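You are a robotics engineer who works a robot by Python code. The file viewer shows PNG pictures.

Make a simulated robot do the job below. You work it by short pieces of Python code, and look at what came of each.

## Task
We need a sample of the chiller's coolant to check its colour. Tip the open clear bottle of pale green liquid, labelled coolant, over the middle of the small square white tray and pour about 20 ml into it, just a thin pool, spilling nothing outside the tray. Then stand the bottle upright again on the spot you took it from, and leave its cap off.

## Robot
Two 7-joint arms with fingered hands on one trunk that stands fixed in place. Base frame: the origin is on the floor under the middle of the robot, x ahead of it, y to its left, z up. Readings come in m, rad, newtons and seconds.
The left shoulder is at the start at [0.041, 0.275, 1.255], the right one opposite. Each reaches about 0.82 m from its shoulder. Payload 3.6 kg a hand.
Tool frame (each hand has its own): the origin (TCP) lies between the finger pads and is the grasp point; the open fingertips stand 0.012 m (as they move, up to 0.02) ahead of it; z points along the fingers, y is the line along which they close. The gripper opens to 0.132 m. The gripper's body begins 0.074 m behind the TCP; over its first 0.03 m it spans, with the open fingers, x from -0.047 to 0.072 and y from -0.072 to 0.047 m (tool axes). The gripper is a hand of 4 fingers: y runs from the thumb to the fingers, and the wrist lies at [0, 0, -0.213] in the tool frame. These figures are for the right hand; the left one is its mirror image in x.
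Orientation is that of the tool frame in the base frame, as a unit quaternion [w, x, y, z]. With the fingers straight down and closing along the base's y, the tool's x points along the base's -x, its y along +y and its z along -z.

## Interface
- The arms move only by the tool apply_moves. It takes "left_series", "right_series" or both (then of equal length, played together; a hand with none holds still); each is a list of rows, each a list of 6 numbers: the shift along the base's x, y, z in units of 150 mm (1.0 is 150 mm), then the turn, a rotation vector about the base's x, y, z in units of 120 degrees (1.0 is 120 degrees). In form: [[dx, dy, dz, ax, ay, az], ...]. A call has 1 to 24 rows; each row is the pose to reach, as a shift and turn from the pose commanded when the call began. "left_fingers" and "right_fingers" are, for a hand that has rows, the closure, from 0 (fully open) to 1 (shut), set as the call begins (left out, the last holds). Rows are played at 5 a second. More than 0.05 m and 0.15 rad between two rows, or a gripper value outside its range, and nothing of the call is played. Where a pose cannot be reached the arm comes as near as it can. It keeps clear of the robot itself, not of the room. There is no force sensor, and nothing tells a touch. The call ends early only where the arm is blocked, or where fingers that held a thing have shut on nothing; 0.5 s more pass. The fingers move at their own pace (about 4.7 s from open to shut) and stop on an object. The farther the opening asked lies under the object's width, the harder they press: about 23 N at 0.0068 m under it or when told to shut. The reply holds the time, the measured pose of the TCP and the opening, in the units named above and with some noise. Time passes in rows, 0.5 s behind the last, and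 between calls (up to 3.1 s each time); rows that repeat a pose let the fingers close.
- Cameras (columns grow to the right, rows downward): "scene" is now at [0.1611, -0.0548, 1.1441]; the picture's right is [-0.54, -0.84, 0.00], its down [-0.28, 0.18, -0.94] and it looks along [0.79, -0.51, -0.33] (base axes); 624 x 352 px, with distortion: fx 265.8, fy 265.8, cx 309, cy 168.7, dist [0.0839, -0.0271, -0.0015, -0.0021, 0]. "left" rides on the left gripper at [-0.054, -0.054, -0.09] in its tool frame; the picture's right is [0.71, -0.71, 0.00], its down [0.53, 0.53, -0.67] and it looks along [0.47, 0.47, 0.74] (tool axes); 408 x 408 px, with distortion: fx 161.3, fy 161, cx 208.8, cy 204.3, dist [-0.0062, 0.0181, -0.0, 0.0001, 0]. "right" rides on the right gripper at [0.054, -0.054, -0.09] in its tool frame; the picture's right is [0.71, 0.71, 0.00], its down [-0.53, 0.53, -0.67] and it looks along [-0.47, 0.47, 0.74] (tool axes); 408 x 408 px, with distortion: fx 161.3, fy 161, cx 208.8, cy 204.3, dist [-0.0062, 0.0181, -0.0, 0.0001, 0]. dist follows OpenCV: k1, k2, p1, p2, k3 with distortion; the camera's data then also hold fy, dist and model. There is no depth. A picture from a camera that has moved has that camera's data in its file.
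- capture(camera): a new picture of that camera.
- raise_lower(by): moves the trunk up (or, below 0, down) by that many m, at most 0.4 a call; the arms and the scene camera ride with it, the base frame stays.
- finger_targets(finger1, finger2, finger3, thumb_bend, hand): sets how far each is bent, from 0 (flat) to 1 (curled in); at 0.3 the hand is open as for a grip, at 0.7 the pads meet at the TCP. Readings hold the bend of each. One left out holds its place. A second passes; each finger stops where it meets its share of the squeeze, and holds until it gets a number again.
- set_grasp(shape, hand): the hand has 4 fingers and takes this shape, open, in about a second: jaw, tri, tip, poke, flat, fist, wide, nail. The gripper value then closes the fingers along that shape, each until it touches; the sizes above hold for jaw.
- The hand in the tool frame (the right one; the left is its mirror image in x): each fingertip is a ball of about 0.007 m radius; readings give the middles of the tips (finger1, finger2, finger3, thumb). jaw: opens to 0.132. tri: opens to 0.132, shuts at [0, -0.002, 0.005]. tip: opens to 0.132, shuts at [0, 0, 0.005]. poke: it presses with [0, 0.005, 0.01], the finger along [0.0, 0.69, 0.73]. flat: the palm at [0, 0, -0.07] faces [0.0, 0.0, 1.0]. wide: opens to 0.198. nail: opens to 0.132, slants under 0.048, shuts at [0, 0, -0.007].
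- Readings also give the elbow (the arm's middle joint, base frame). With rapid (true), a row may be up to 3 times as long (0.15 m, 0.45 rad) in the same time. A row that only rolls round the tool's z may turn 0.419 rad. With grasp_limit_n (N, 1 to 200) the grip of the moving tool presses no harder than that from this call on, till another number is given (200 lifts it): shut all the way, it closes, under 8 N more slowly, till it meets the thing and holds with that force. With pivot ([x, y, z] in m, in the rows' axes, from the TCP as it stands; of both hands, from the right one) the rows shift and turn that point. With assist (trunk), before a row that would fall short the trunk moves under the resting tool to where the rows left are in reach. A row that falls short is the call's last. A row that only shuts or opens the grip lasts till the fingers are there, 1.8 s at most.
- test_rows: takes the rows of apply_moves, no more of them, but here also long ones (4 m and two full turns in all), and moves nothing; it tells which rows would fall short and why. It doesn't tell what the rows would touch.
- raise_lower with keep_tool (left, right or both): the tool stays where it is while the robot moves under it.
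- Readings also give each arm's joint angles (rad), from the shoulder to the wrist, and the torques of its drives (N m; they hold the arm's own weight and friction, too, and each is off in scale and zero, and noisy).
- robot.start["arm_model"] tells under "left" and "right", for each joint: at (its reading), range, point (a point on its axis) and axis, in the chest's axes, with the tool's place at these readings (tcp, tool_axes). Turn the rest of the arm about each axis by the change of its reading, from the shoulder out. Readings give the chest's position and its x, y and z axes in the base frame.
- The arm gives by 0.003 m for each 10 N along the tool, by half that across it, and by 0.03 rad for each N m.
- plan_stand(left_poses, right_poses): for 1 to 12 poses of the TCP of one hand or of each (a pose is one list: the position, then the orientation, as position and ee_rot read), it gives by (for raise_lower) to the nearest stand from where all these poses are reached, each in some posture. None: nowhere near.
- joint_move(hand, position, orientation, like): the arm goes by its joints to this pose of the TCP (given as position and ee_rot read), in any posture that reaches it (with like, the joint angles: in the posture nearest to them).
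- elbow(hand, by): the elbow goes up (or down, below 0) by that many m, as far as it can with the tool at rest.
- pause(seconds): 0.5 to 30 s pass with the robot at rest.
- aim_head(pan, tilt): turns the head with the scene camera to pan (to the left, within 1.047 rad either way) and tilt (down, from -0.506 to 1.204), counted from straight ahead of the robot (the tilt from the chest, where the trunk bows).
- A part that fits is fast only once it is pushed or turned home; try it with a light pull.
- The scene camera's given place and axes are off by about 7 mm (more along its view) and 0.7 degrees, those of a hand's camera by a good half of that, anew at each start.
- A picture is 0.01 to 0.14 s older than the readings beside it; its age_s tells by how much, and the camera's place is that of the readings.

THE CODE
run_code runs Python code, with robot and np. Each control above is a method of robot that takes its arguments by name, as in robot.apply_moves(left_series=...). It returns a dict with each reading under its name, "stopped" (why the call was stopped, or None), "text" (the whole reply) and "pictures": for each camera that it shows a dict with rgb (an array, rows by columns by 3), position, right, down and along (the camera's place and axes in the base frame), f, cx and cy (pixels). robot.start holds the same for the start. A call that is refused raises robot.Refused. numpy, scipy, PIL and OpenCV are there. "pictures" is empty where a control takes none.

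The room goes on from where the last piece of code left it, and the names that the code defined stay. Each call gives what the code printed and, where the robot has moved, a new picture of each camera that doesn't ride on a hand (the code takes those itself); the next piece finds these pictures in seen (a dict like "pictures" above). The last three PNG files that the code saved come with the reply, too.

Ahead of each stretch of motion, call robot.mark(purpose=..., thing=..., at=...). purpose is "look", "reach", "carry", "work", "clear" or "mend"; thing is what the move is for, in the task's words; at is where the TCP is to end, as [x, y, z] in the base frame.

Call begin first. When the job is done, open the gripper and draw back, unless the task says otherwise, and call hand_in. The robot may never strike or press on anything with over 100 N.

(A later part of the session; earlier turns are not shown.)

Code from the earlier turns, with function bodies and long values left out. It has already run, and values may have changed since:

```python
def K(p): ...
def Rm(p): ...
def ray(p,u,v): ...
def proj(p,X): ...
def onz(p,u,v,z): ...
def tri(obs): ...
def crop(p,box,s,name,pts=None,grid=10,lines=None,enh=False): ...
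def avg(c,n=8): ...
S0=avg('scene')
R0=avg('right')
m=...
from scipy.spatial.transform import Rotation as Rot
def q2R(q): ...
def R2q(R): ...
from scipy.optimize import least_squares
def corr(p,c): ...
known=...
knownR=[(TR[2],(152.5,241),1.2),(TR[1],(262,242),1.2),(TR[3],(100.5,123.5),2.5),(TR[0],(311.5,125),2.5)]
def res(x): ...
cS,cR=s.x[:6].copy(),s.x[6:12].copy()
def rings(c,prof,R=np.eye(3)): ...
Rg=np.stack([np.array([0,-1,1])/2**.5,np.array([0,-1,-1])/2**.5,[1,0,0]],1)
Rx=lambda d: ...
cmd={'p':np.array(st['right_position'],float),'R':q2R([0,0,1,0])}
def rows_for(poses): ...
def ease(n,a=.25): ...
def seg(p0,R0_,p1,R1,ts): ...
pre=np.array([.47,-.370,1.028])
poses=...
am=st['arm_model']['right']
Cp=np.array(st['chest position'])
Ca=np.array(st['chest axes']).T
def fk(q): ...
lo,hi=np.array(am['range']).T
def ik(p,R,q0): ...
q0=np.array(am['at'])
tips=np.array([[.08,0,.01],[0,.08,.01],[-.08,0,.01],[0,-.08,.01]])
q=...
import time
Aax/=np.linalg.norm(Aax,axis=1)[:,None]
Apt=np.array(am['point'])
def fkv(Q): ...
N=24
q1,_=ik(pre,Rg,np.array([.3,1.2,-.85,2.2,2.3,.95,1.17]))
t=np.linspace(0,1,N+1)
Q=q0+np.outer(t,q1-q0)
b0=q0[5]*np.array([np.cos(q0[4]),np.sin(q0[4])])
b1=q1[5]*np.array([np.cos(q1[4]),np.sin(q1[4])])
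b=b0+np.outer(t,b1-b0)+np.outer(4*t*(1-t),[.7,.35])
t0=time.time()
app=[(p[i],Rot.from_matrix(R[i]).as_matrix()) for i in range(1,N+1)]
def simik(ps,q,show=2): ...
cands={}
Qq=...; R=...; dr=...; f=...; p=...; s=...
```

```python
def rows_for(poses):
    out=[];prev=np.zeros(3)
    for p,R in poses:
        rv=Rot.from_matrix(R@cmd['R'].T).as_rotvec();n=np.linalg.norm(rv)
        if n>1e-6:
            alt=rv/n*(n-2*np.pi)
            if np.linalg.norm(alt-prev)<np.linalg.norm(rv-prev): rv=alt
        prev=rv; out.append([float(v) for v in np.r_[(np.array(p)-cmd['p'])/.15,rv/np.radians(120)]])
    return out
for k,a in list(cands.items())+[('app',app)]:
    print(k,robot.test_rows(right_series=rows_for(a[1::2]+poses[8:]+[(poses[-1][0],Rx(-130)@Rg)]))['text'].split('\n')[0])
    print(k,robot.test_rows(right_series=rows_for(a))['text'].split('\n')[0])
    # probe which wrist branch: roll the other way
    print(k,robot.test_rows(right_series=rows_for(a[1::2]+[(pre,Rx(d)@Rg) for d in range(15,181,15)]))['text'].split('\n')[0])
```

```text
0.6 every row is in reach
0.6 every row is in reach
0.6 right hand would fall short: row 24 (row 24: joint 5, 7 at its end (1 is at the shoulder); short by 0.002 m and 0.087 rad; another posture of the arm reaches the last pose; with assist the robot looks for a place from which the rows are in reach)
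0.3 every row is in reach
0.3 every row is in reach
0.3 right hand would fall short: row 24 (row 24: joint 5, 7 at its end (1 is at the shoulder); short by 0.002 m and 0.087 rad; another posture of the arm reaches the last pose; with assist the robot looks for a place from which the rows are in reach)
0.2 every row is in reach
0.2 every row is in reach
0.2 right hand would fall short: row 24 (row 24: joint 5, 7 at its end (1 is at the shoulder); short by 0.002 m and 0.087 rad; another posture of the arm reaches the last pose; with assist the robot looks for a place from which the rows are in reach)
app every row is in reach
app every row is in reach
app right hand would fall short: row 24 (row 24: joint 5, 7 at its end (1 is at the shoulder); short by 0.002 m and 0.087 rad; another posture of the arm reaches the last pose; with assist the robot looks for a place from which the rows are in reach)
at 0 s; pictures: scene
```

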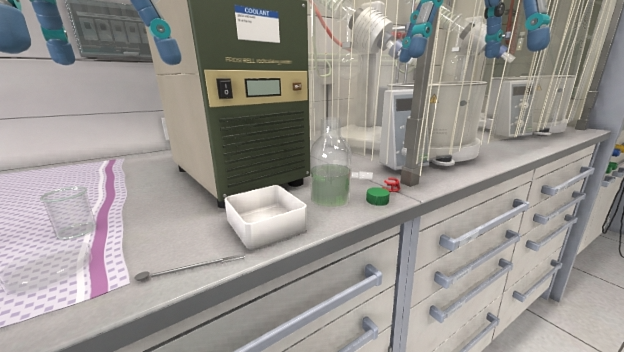

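```python
from scipy.spatial.transform import Slerp
LOG=[]
def go(poses,**kw):
    r=robot.apply_moves(right_series=rows_for(poses),**kw)
    cmd['p'],cmd['R']=np.array(poses[-1][0],float),poses[-1][1]
    LOG.append(r); return r
def rep(r):
    print('t',r['clock'],'stopped',r['stopped'],'pos',r['right_position'],'err',np.array(r['right_position'])-cmd['p'],'roterr deg',Rot.from_matrix(q2R(r['right_ee_rot'])@cmd['R'].T).as_rotvec(degrees=True))
    print('w',r['right_gripper_width'],'tips',r['right_fingertips'],'q',r['right_joint angles'],'tq',r['right_joint torques'],'elbow',r['right_elbow'],list(r['pictures']))
a=[(cmd['p'],cmd['R'])]+cands[.2]
tt=np.linspace(0,1,25); sl=Slerp(tt,Rot.from_matrix([x[1] for x in a])); PP=np.array([x[0] for x in a])
path=lambda t:(np.array([np.interp(t,tt,PP[:,k]) for k in range(3)]),sl(t).as_matrix())
ps=[path(t) for t in ease(24,.08)*.88]
print(np.max(np.linalg.norm(np.diff(np.array(rows_for(ps))[:,3:],axis=0),axis=1))*2.094)
robot.mark(purpose='reach',thing='coolant bottle',at=[.58,-.37,1.028])
r=robot.set_grasp(shape='wide',hand='right')
r=go(ps,right_fingers=.17); rep(r); print(r['text'])
R1=avg('right');S1=avg('scene')
crop(R1,(0,0,408,408),3,'a.png',grid=20)
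```

```text
0.14871066374654038
t 6.8 stopped None pos [0.468, -0.3518, 1.0434] err [-0.0002 -0.0004  0.0017] roterr deg [-0.0596 -0.068   0.064 ]
w 0.1641 tips [[0.0888, 0.0003, -0.0049], [-0.0003, 0.0886, -0.005], [-0.0887, -0.0002, -0.0048], [0.0001, -0.0889, -0.004]] q [-0.202, 0.737, -0.059, 2.101, 0.195, -0.065, 2.552] tq [3.26, 5.59, 4.26, 3.99, -0.08, 0.41, 0.19] elbow [-0.0123, -0.4927, 1.0003] []
clock: 6.8
left_position: [0.4193, -0.0122, 1.1732]
left_ee_rot: [0.0, 0.0, 1.0, 0.0]
left_gripper_width: 0.1321
left_shape: jaw
left_bend: [0.3, 0.3, 0.3, 0.3]
left_fingertips: [[-0.0735, 0.0, 0.0053], [0.0, 0.0732, 0.0053], [0.0728, 0.0009, 0.0061], [-0.0001, -0.0731, 0.0051]]
left_joint angles: [1.859, 0.449, -1.243, 1.428, -1.271, 1.67, -0.18]
left_joint torques: [15.96, 8.24, 3.01, -0.84, 0.17, -0.3, 0.1]
left_elbow: [0.3385, 0.263, 1.3515]
right_position: [0.468, -0.3518, 1.0434]
right_ee_rot: [-0.279, 0.667, -0.053, 0.689]
right_gripper_width: 0.1641
right_shape: wide
right_bend: [0.14, 0.14, 0.14, 0.08]
right_fingertips: [[0.0888, 0.0003, -0.0049], [-0.0003, 0.0886, -0.005], [-0.0887, -0.0002, -0.0048], [0.0001, -0.0889, -0.004]]
right_joint angles: [-0.202, 0.737, -0.059, 2.101, 0.195, -0.065, 2.552]
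right_joint torques: [3.26, 5.59, 4.26, 3.99, -0.08, 0.41, 0.19]
right_elbow: [-0.0123, -0.4927, 1.0003]
right joints allow a turn about the tool's z of: [1.92, -6.283]
trunk travel left (down, up): [-0.506, 0.17]
chest position: [0.0018, 0.0002, 1.2297]
chest axes: [[1.0, 0.0001, -0.0097], [-0.0001, 1.0, 0.0], [0.0097, 0.0, 1.0]]
head pan, tilt: [-0.572, 0.337]
at 7 s; pictures: scene, a.png
```

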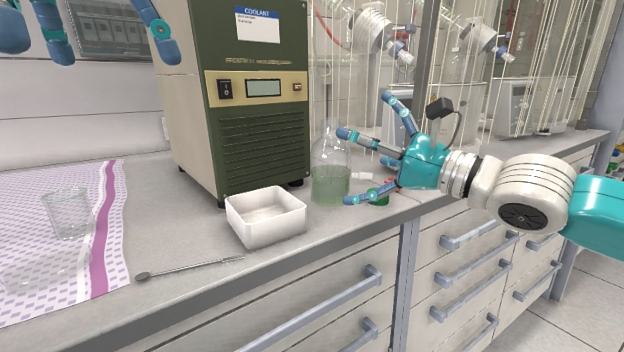

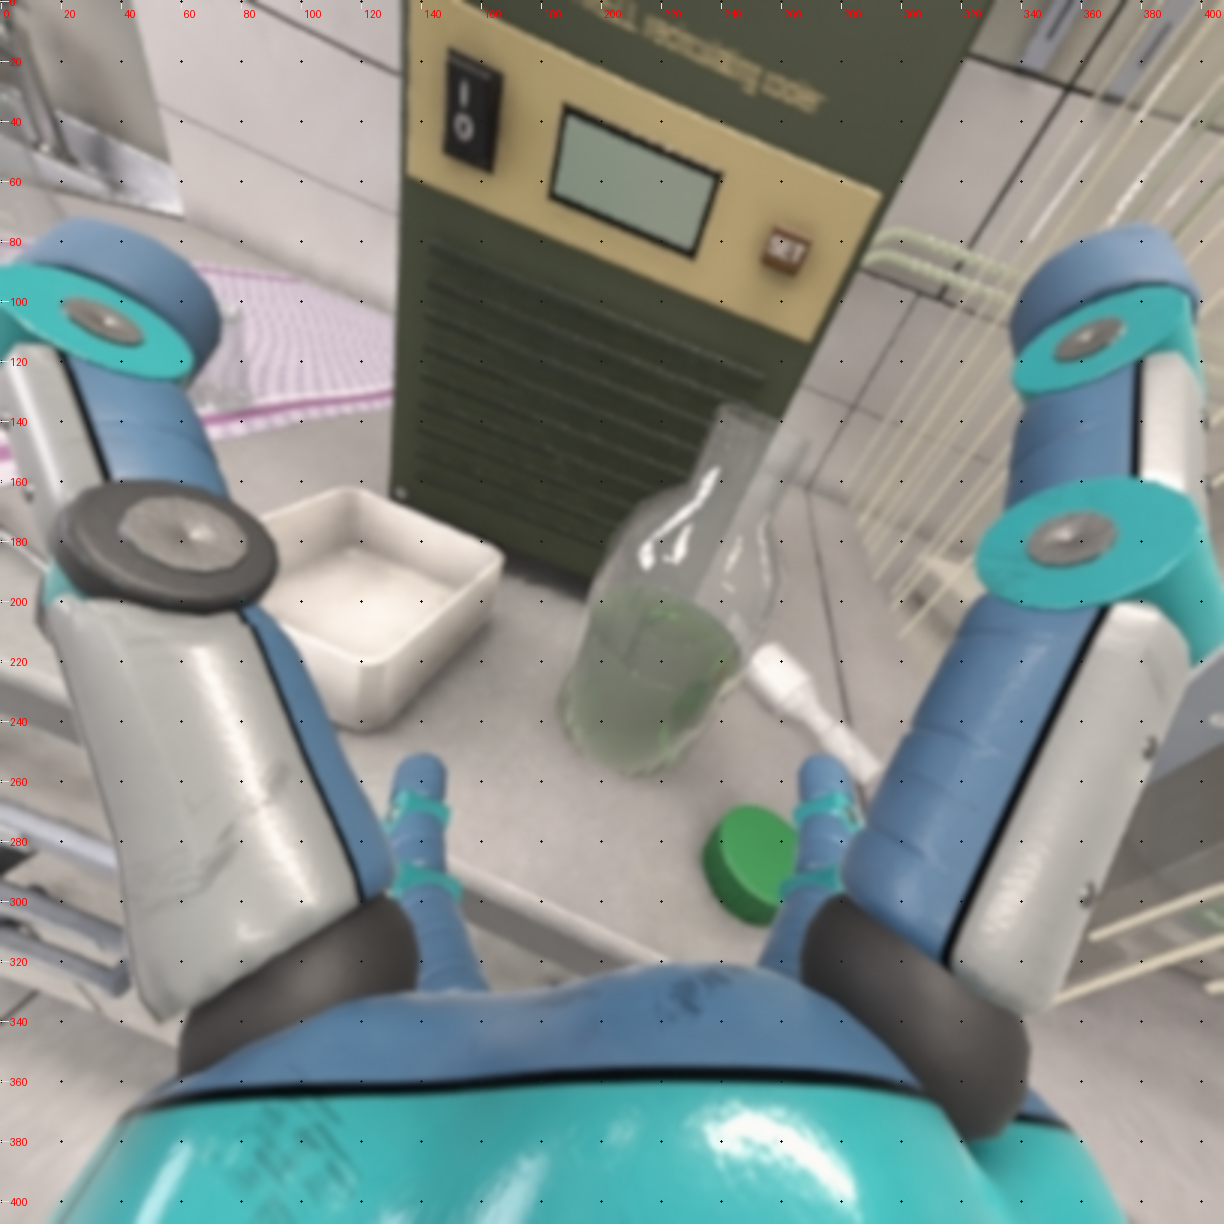

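```python
r1=r
crop(R1,(175,125,285,265),8,'a.png',enh=True)
crop(R1,(80,150,190,255),9,'b.png')
crop(S1,(300,80,470,215),7,'c.png')
```

```text
at 7 s; pictures: a.png, b.png, c.png
```

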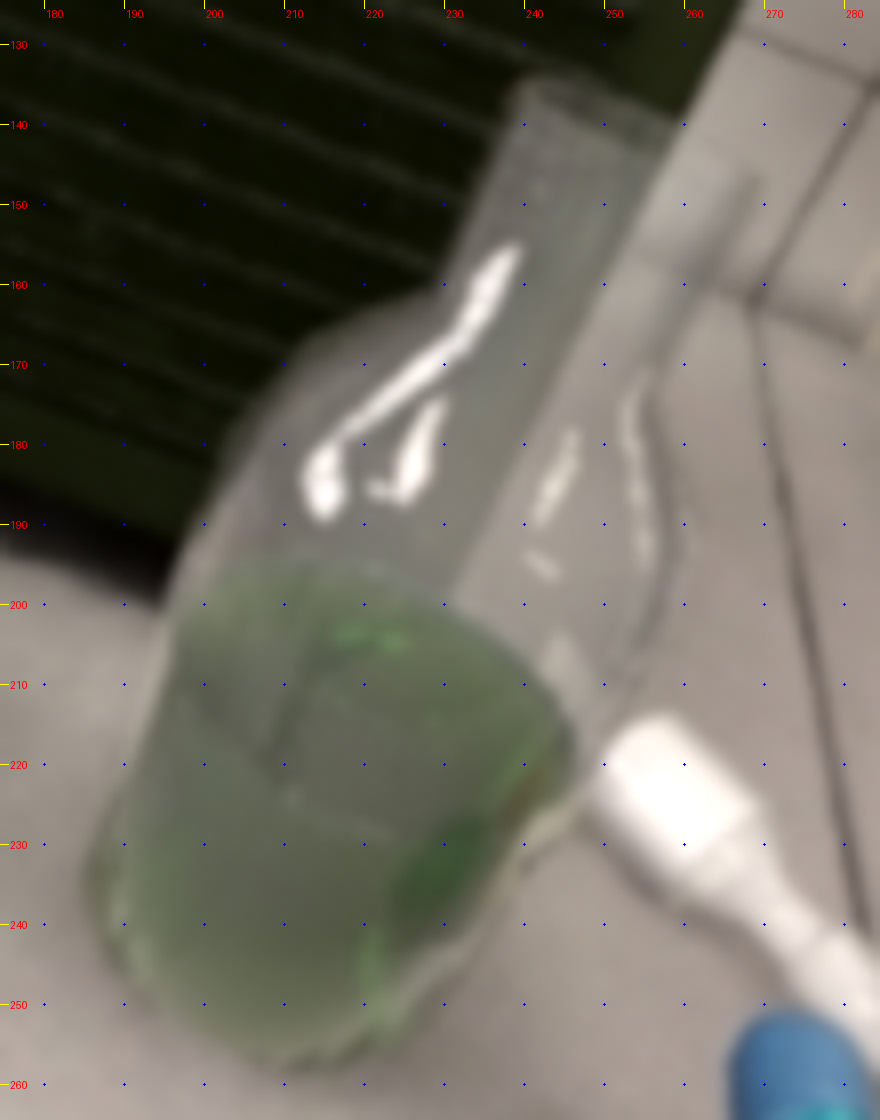

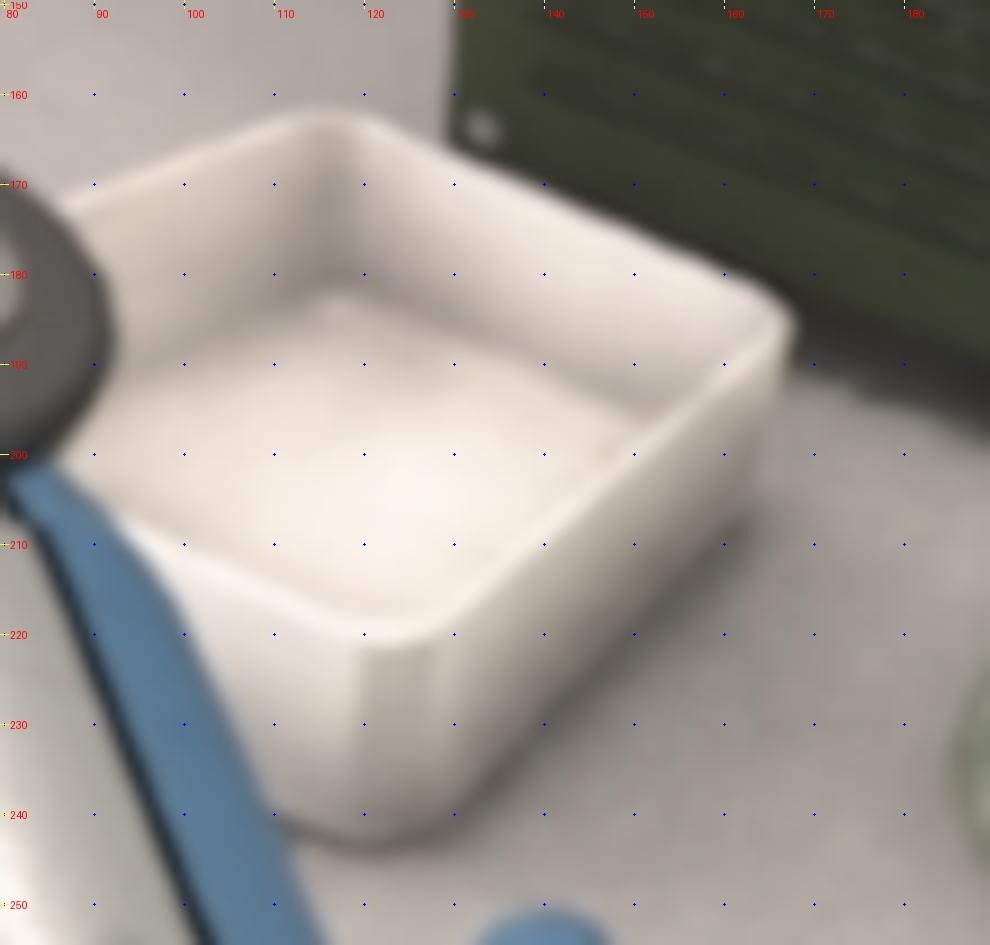

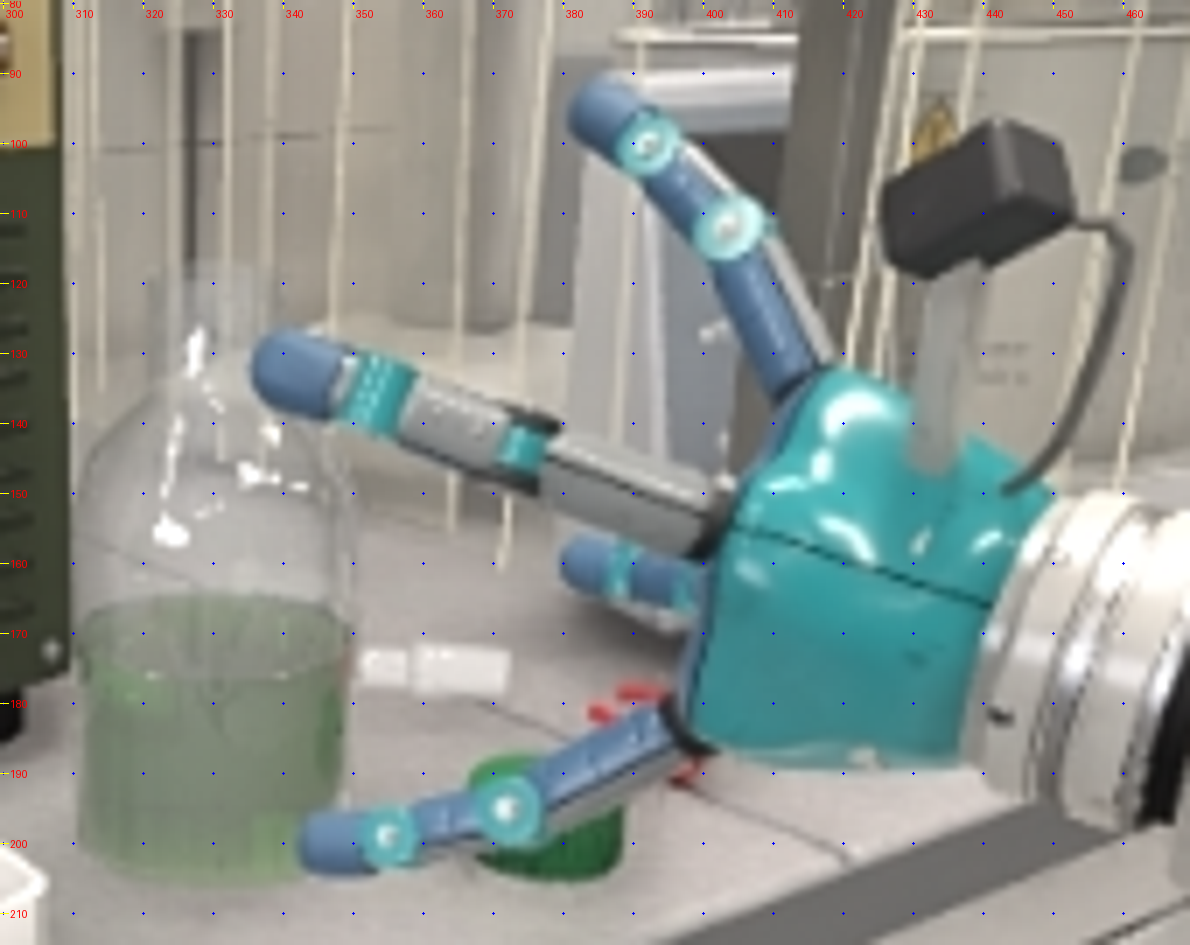

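```python
def tipsW(r,p=None):
    return np.array(r['right_position'])+np.array(r['right_fingertips'])@q2R(r['right_ee_rot']).T
T1=tipsW(r1)
V={'S0':S0,'R0':R0,'S1':S1,'R1':R1}
KN=[('S0',X,uv,1.2) for X,uv in known]+[('R0',X,uv,sg) for X,uv,sg in knownR]+[('S1',T1[0],(385.7,95),.8),('S1',T1[3],(341.3,132.3),.8),('S1',T1[2],(346.7,200),.8),('S1',T1[1],(383.2,159.7),.8),('R1',T1[2],(140.3,257.5),1.5),('R1',T1[1],(273,258),1.5)]
OB={k:[('S0',m[k][0]),('R0',m[k][1])] for k in m}
for k,uv in {'nr':(124,220.3),'fl':(115.5,162.3),'fr':(166.8,184.8),'mouth':(254.3,140.7),'liq':(221.5,211.5),'screw':(133.2,164),'switch':(157,37.5),'cap':(252,283.5)}.items(): OB[k].append(('R1',uv))
OB['set']=[('S0',(296.7,86)),('R1',(261.7,82.3))]
keys=list(OB)
def res(x):
    C={k:corr(v,x[:6] if k[0]=='S' else x[6:12]) for k,v in V.items()}
    r=[x[:3]/[.005,.005,.009],x[3:6]/.009,x[6:9]/[.003,.003,.005],x[9:12]/.006]
    for c,X,uv,sg in KN: r.append((proj(C[c],X)[0]-uv)/sg)
    D={}
    for i,k in enumerate(keys):
        X=x[12+3*i:15+3*i];D[k]=X
        for c,uv in OB[k]: r.append((proj(C[c],X)[0]-uv)/(1.5 if k=='liq' else .8))
    r.append((D['mouth']-D['liq'])[:2]/.002)
    zz=np.array([D[k][2] for k in ['nr','nl','fl','fr']]); r.append((zz-zz.mean())/.0005)
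    return np.concatenate(r)
x0=np.r_[cS,cR,np.concatenate([tri([(V[c],*uv) for c,uv in OB[k]])[0] for k in keys])]
s=least_squares(res,x0,x_scale=0.01); print(s.x[:12]); print(np.round(s.fun,1))
D={k:s.x[12+3*i:15+3*i] for i,k in enumerate(keys)}
for k in D: print(k,D[k])
cS,cR=s.x[:6].copy(),s.x[6:12].copy()
prof=[(0.002,.041),(.061,.040),(.10,.043),(.122,.036),(.141,.019),(.174,.019)]
B=np.r_[D['mouth'][:2],D['mouth'][2]-.174]
S,Rc,Rd=corr(S0,cS),corr(R0,cR),corr(R1,cR)
crop(S,(295,105,365,215),9,'a.png',lines=[proj(S,r) for r in rings(B,prof)],grid=0,enh=True)
crop(Rc,(105,160,180,250),11,'b.png',lines=[proj(Rc,r) for r in rings(B,prof)],grid=0,enh=True)
crop(Rd,(175,125,285,265),8,'c.png',lines=[proj(Rd,r) for r in rings(B,prof)],grid=0,enh=True)
```

```text
[-0.0018 -0.003  -0.0067  0.0126 -0.0091  0.0156  0.0021 -0.0051  0.0067
 -0.0064 -0.0005 -0.0031]
[-0.4 -0.6 -0.7  1.4 -1.   1.7  0.7 -1.7  1.3 -1.1 -0.1 -0.5 -0.7 -0.5
 -0.4  0.7 -0.4  0.9  1.2  0.9  1.3  0.2  0.2  0.9  1.1  0.  -0.7 -0.7
  1.2 -0.9 -1.5 -0.1 -0.2 -0.  -0.6 -2.1  0.  -2.   0.1 -0.8 -0.5  0.1
  0.8  0.3 -0.9  0.8  1.1  0.9  1.5  0.4  0.3  0.9 -1.2  1.3 -0.2  0.4
  0.2  0.2 -0.1  0.5  0.2 -0.2  0.   0.4 -0.1 -0.1  0.4  0.2 -0.1  0.3
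 -0.1 -0.4  0.4 -0.  -1.  -0.6 -0.4 -0.2  0.3  0.4  1.   1.7 -0.2  0.2
  0.2  0.4 -0.   0.1  0.1 -0.4 -0.3  0.3 -0.5 -0.7  0.1 -0.4 -0.4 -0.4
  0.2 -1.2  0.  -0.  -0.   0.  -0.1  1.   0.2  0.  -0.1 -0.1]
cap [ 0.5194 -0.4479  0.9198]
nr [ 0.5046 -0.2617  0.9461]
nl [ 0.5062 -0.1598  0.946 ]
fl [ 0.6159 -0.1585  0.9459]
fr [ 0.6172 -0.2617  0.946 ]
mouth [ 0.5785 -0.3677  1.0756]
liq [ 0.5787 -0.3697  0.9663]
screw [ 0.6556 -0.1671  0.934 ]
switch [ 0.6566 -0.1923  1.1336]
spat [ 0.4968 -0.1472  0.9003]
set [ 0.6691 -0.3468  1.1339]
at 7 s; pictures: a.png, b.png, c.png
```

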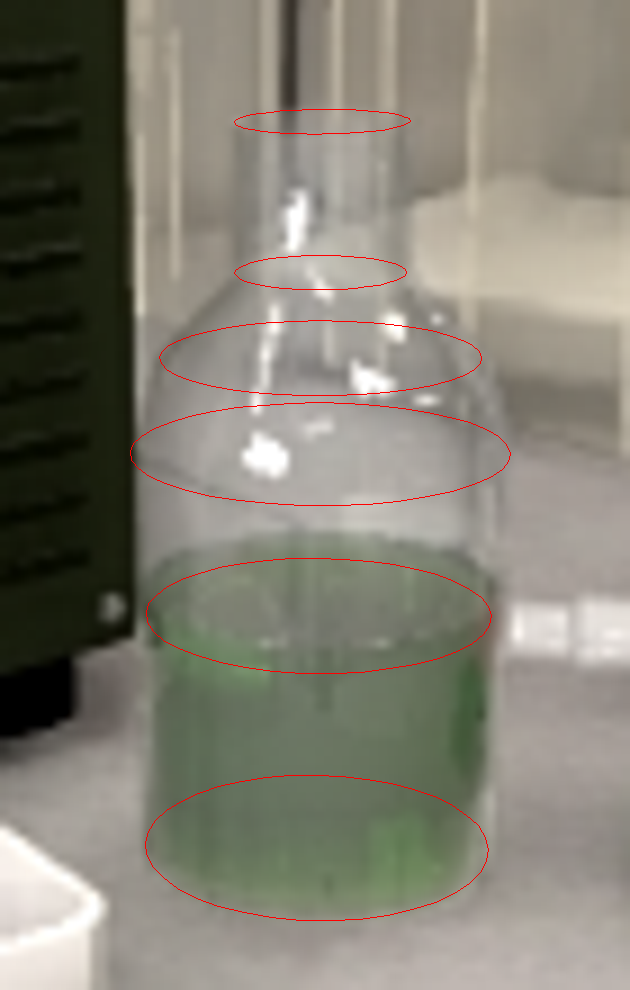

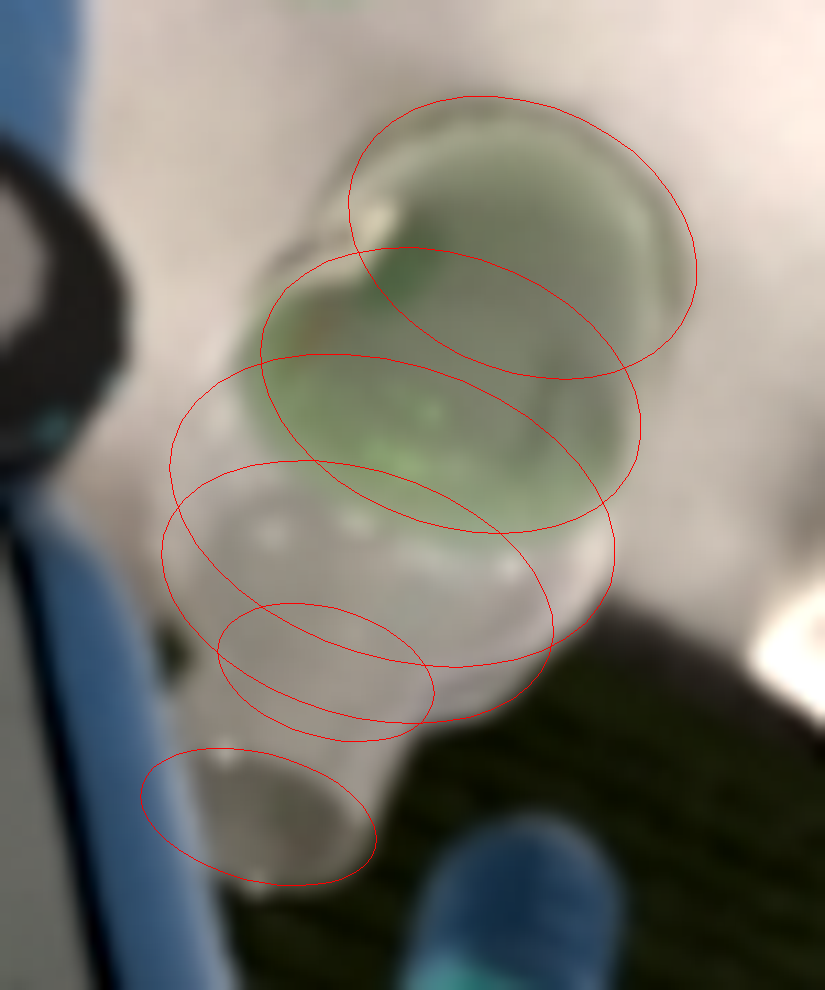

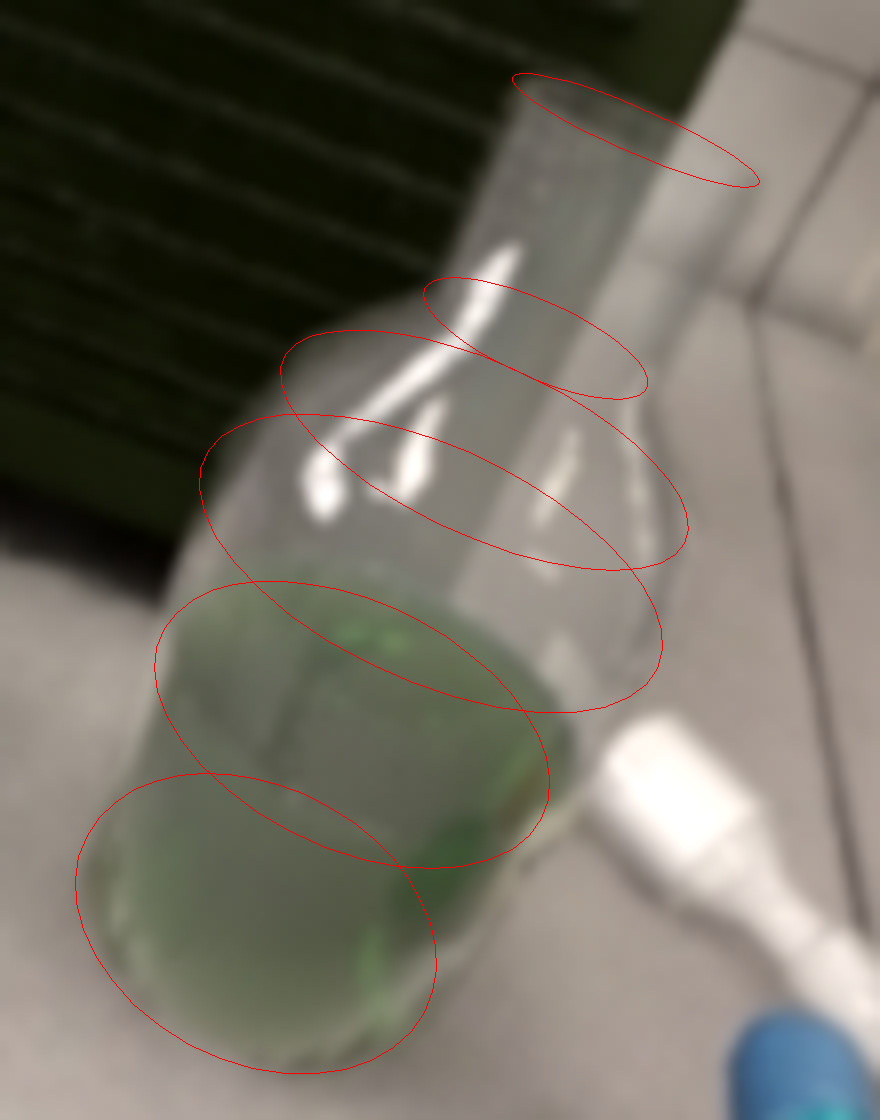

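```python
G=np.array([.580,-.3692,1.025])
n=14; te=ease(n,.3); ps=[]
sm=lambda x:(lambda y:y*y*(3-2*y))(np.clip(x,0,1))
rv=Rot.from_matrix(Rg@cmd['R'].T).as_rotvec()
for i,t in enumerate(te):
    u=sm((i+1)/7); p=cmd['p']+(G-cmd['p'])*[t,u,u]; ps.append((p,Rot.from_rotvec(rv*u).as_matrix()@cmd['R']))
robot.mark(purpose='reach',thing='coolant bottle',at=G.tolist())
r=go(ps); rep(r); r2=r
R2=avg('right',16);S2=avg('scene',16)
prof=[(0.002,.040),(.064,.039),(.098,.041),(.120,.035),(.141,.0185),(.174,.0185)]
B=np.array([.5787,-.3692,.902])
Rd=corr(R2,cR)
crop(Rd,(60,40,360,340),4,'a.png',lines=[proj(Rd,r) for r in rings(B,prof)],grid=20)
crop(Rd,(130,80,290,340),5,'b.png',grid=10,enh=True)
crop(S2,(270,80,440,215),7,'c.png')
```

```text
t 10.0 stopped None pos [0.5806, -0.3679, 1.0282] err [0.0006 0.0013 0.0032] roterr deg [-0.0282 -0.1678  0.1935]
w 0.1641 tips [[0.0888, 0.0003, -0.0049], [-0.0003, 0.0886, -0.005], [-0.0887, -0.0002, -0.0048], [0.0001, -0.0889, -0.004]] q [0.131, 0.328, 0.054, 1.857, 0.143, -0.41, 2.546] tq [7.66, 3.39, 2.48, 4.85, -0.14, 0.53, 0.22] elbow [0.0901, -0.3825, 0.9433] []
at 10 s; pictures: scene, a.png, b.png, c.png
```

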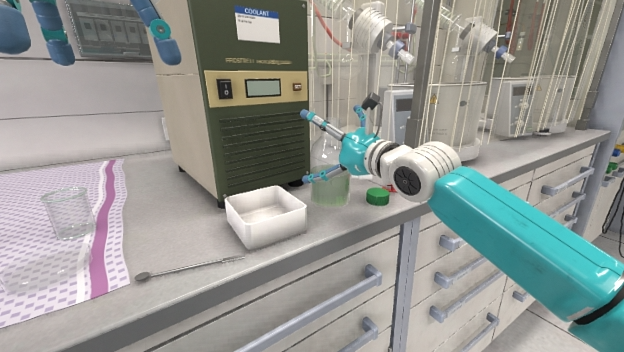

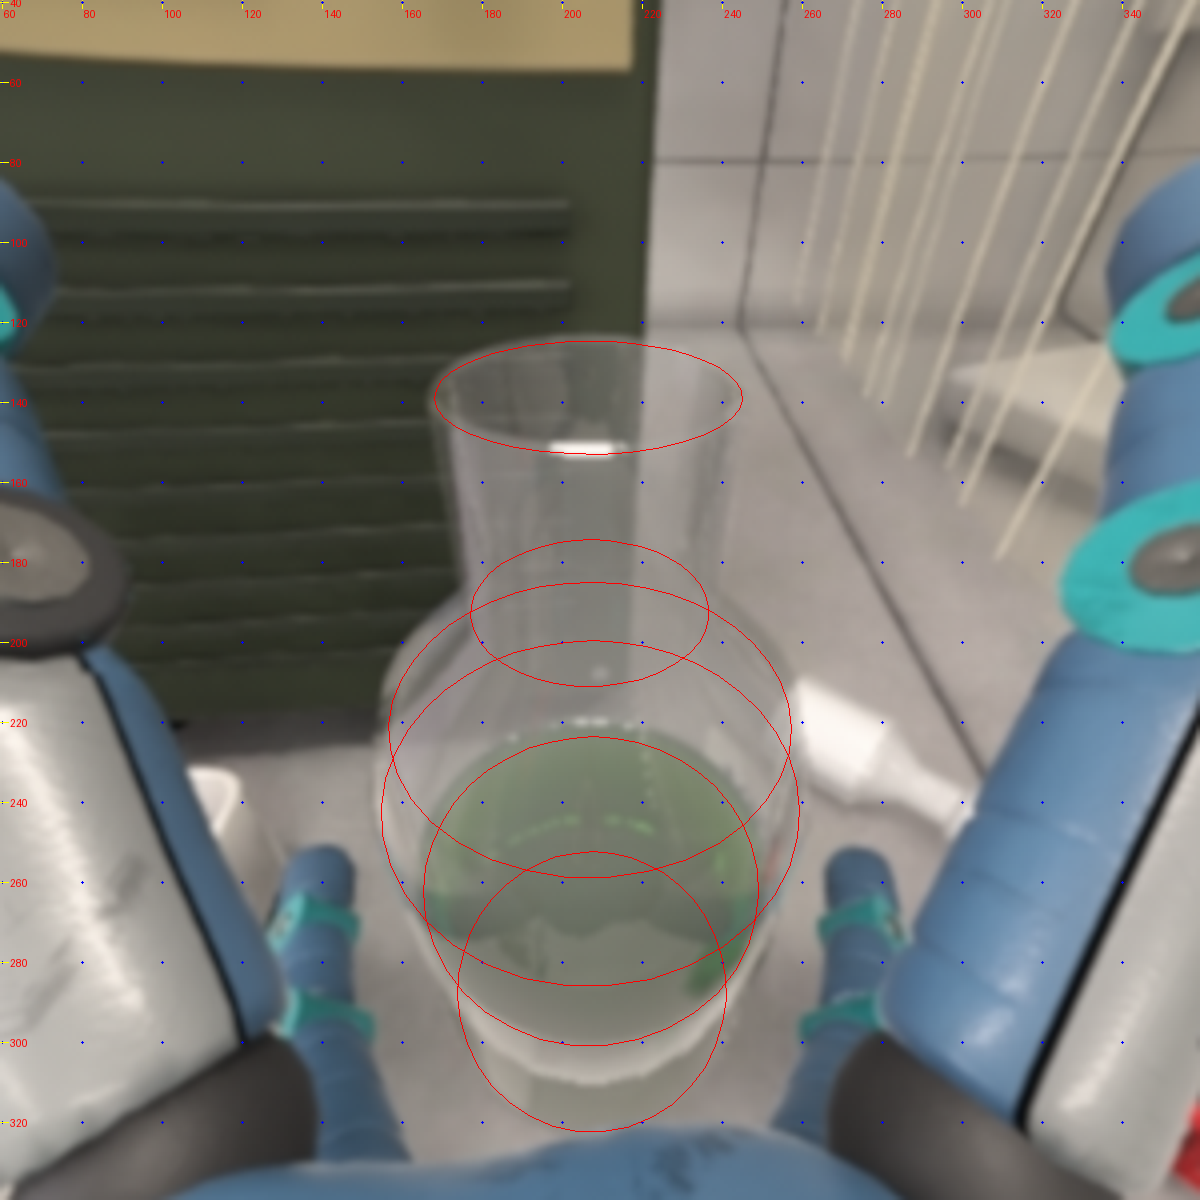

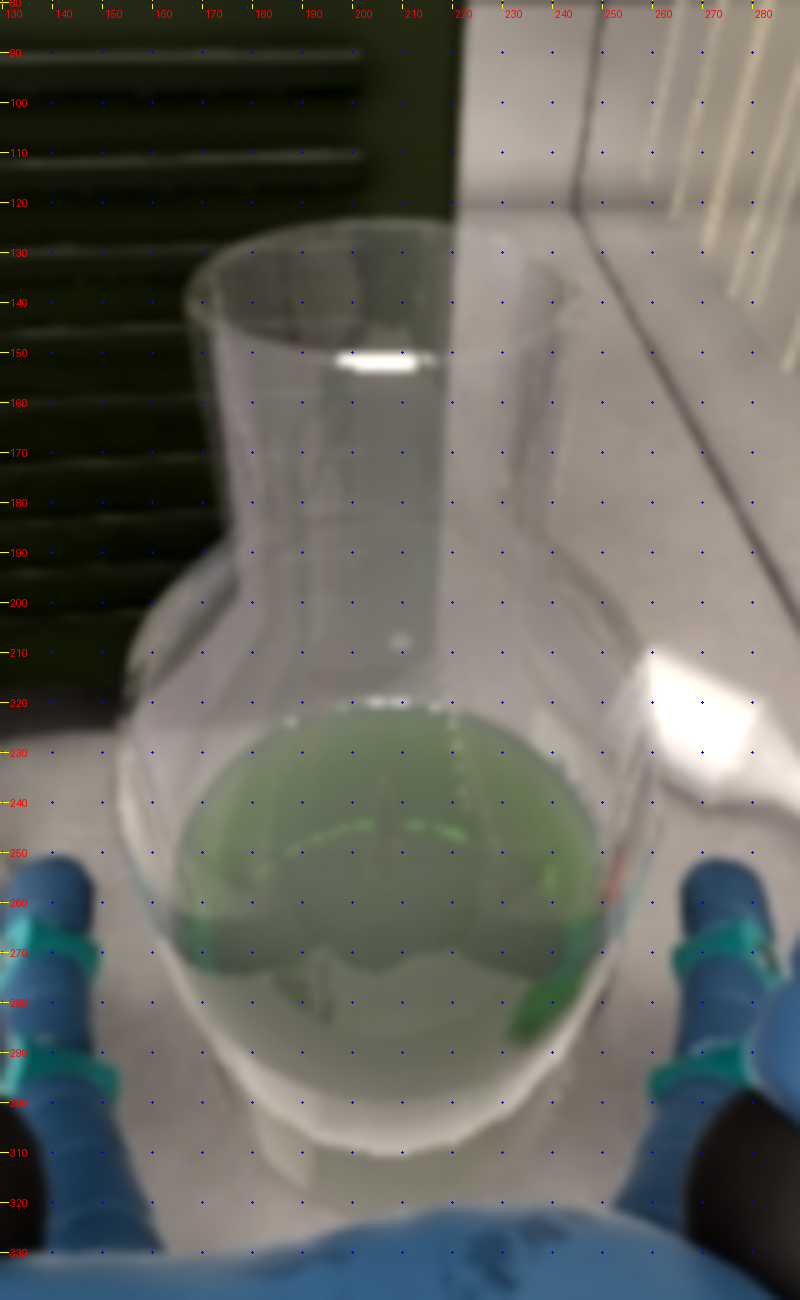

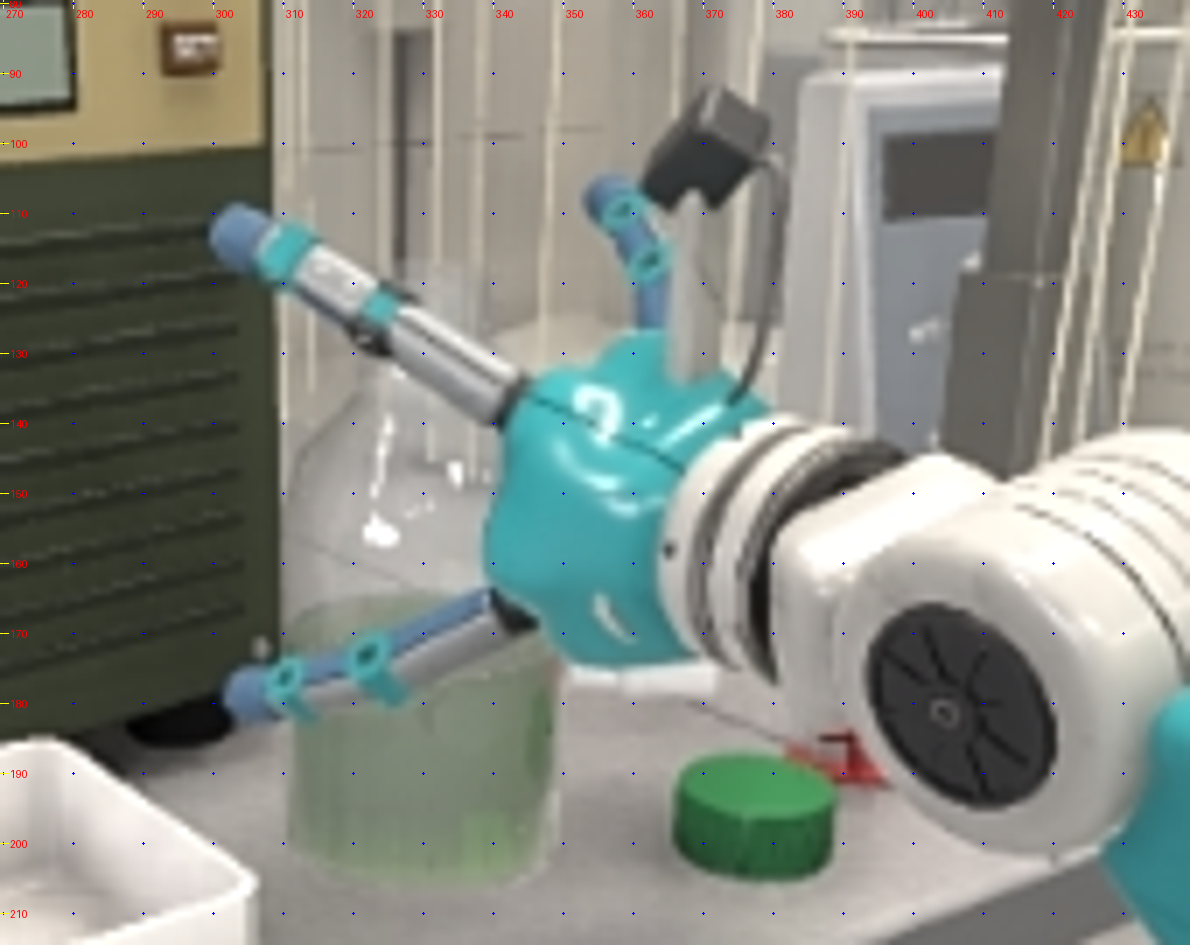

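```python
G=cmd['p']+[0,-.001,-.0015]
r=go([(G,Rg)]*3,right_fingers=1.0); rep(r); r3=r; print(r['right_bend'])
R3=avg('right',8);S3=avg('scene',8)
Rd=corr(R3,cR)
crop(Rd,(60,40,360,340),4,'a.png',lines=[proj(Rd,r) for r in rings(B,prof)],grid=20)
crop(S3,(270,80,440,215),7,'c.png')
```

```text
t 11.1 stopped None pos [0.5796, -0.3694, 1.025] err [-0.0004  0.0008  0.0015] roterr deg [-0.0282 -0.1678  0.1935]
w 0.1409 tips [[0.0746, 0.0008, 0.0037], [-0.001, 0.0755, 0.004], [-0.075, 0.0005, 0.0039], [-0.0003, -0.0768, 0.0029]] q [0.129, 0.33, 0.054, 1.852, 0.145, -0.401, 2.545] tq [7.44, 4.12, 2.59, 4.6, -0.11, 0.61, 0.2] elbow [0.0901, -0.3825, 0.9433] []
[0.28, 0.28, 0.28, 0.16]
at 13 s; pictures: scene, a.png, c.png
```

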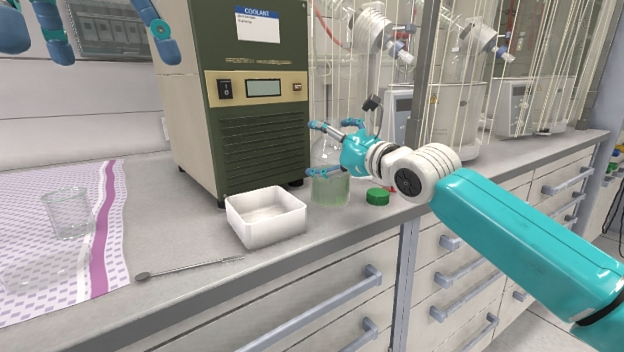

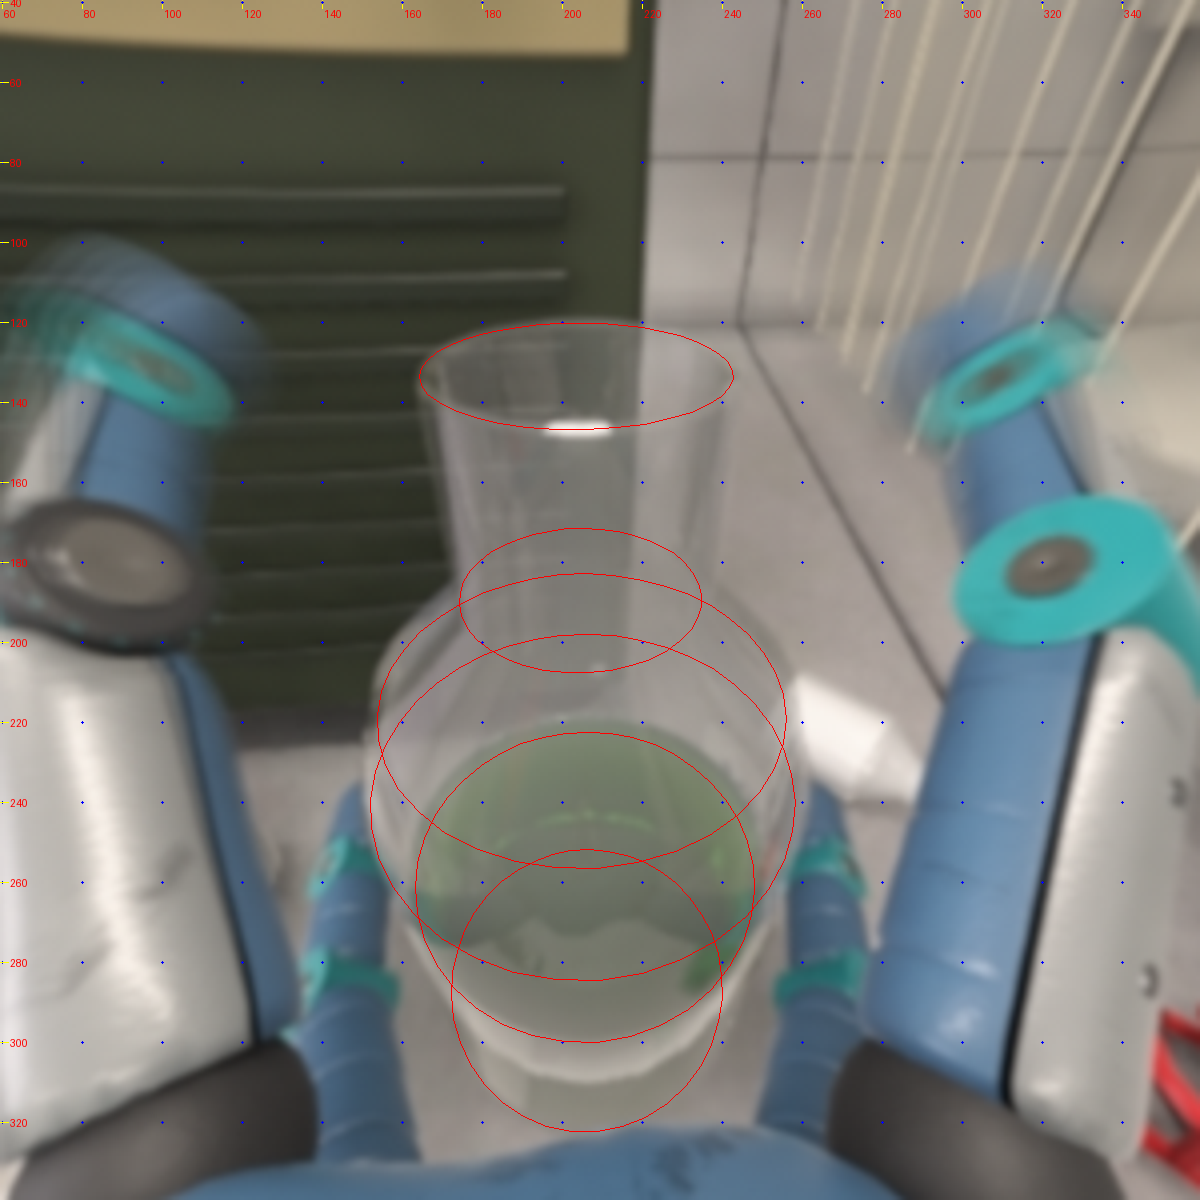

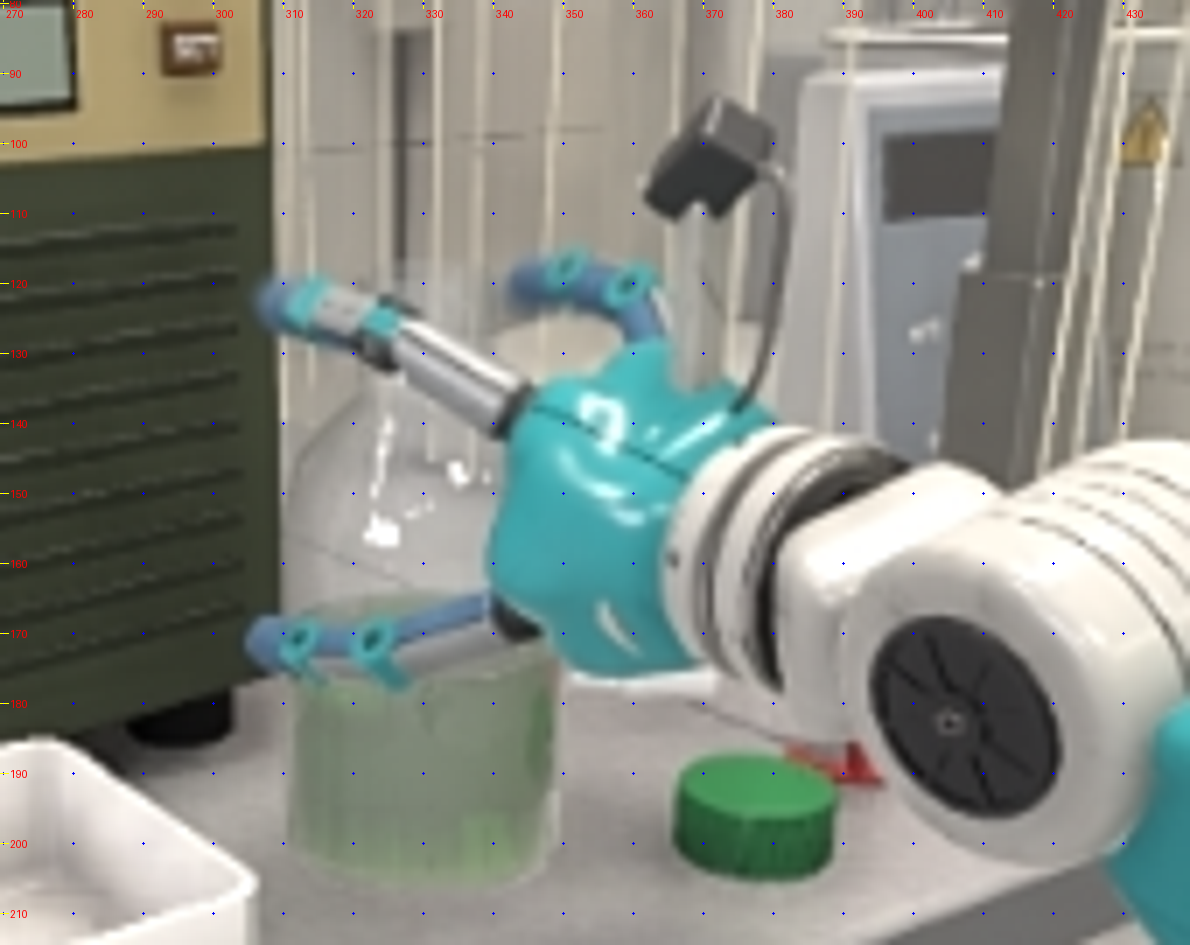

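```python
r=robot.pause(seconds=2.0); rep(r); r3=r; print(r['right_bend'])
R3=avg('right',2);S3=avg('scene',2)
Rd=corr(R3,cR)
crop(Rd,(60,40,360,340),4,'a.png',lines=[proj(Rd,r) for r in rings(B,prof)],grid=20)
crop(S3,(270,80,440,215),7,'c.png')
```

```text
t 16.7 stopped None pos [0.5797, -0.3695, 1.0254] err [-0.0003  0.0007  0.0019] roterr deg [0.408  0.1625 0.2427]
w 0.079 tips [[0.0271, -0.0003, 0.0037], [0.0003, 0.0613, 0.0075], [-0.0678, -0.0001, 0.0045], [0.0011, -0.0387, 0.0059]] q [0.127, 0.33, 0.054, 1.855, 0.15, -0.408, 2.548] tq [6.49, 3.5, 1.42, 4.08, -0.24, 0.38, 0.01] elbow [0.0891, -0.385, 0.9402] []
[0.58, 0.37, 0.33, 0.51]
at 17 s; pictures: scene, a.png, c.png
```

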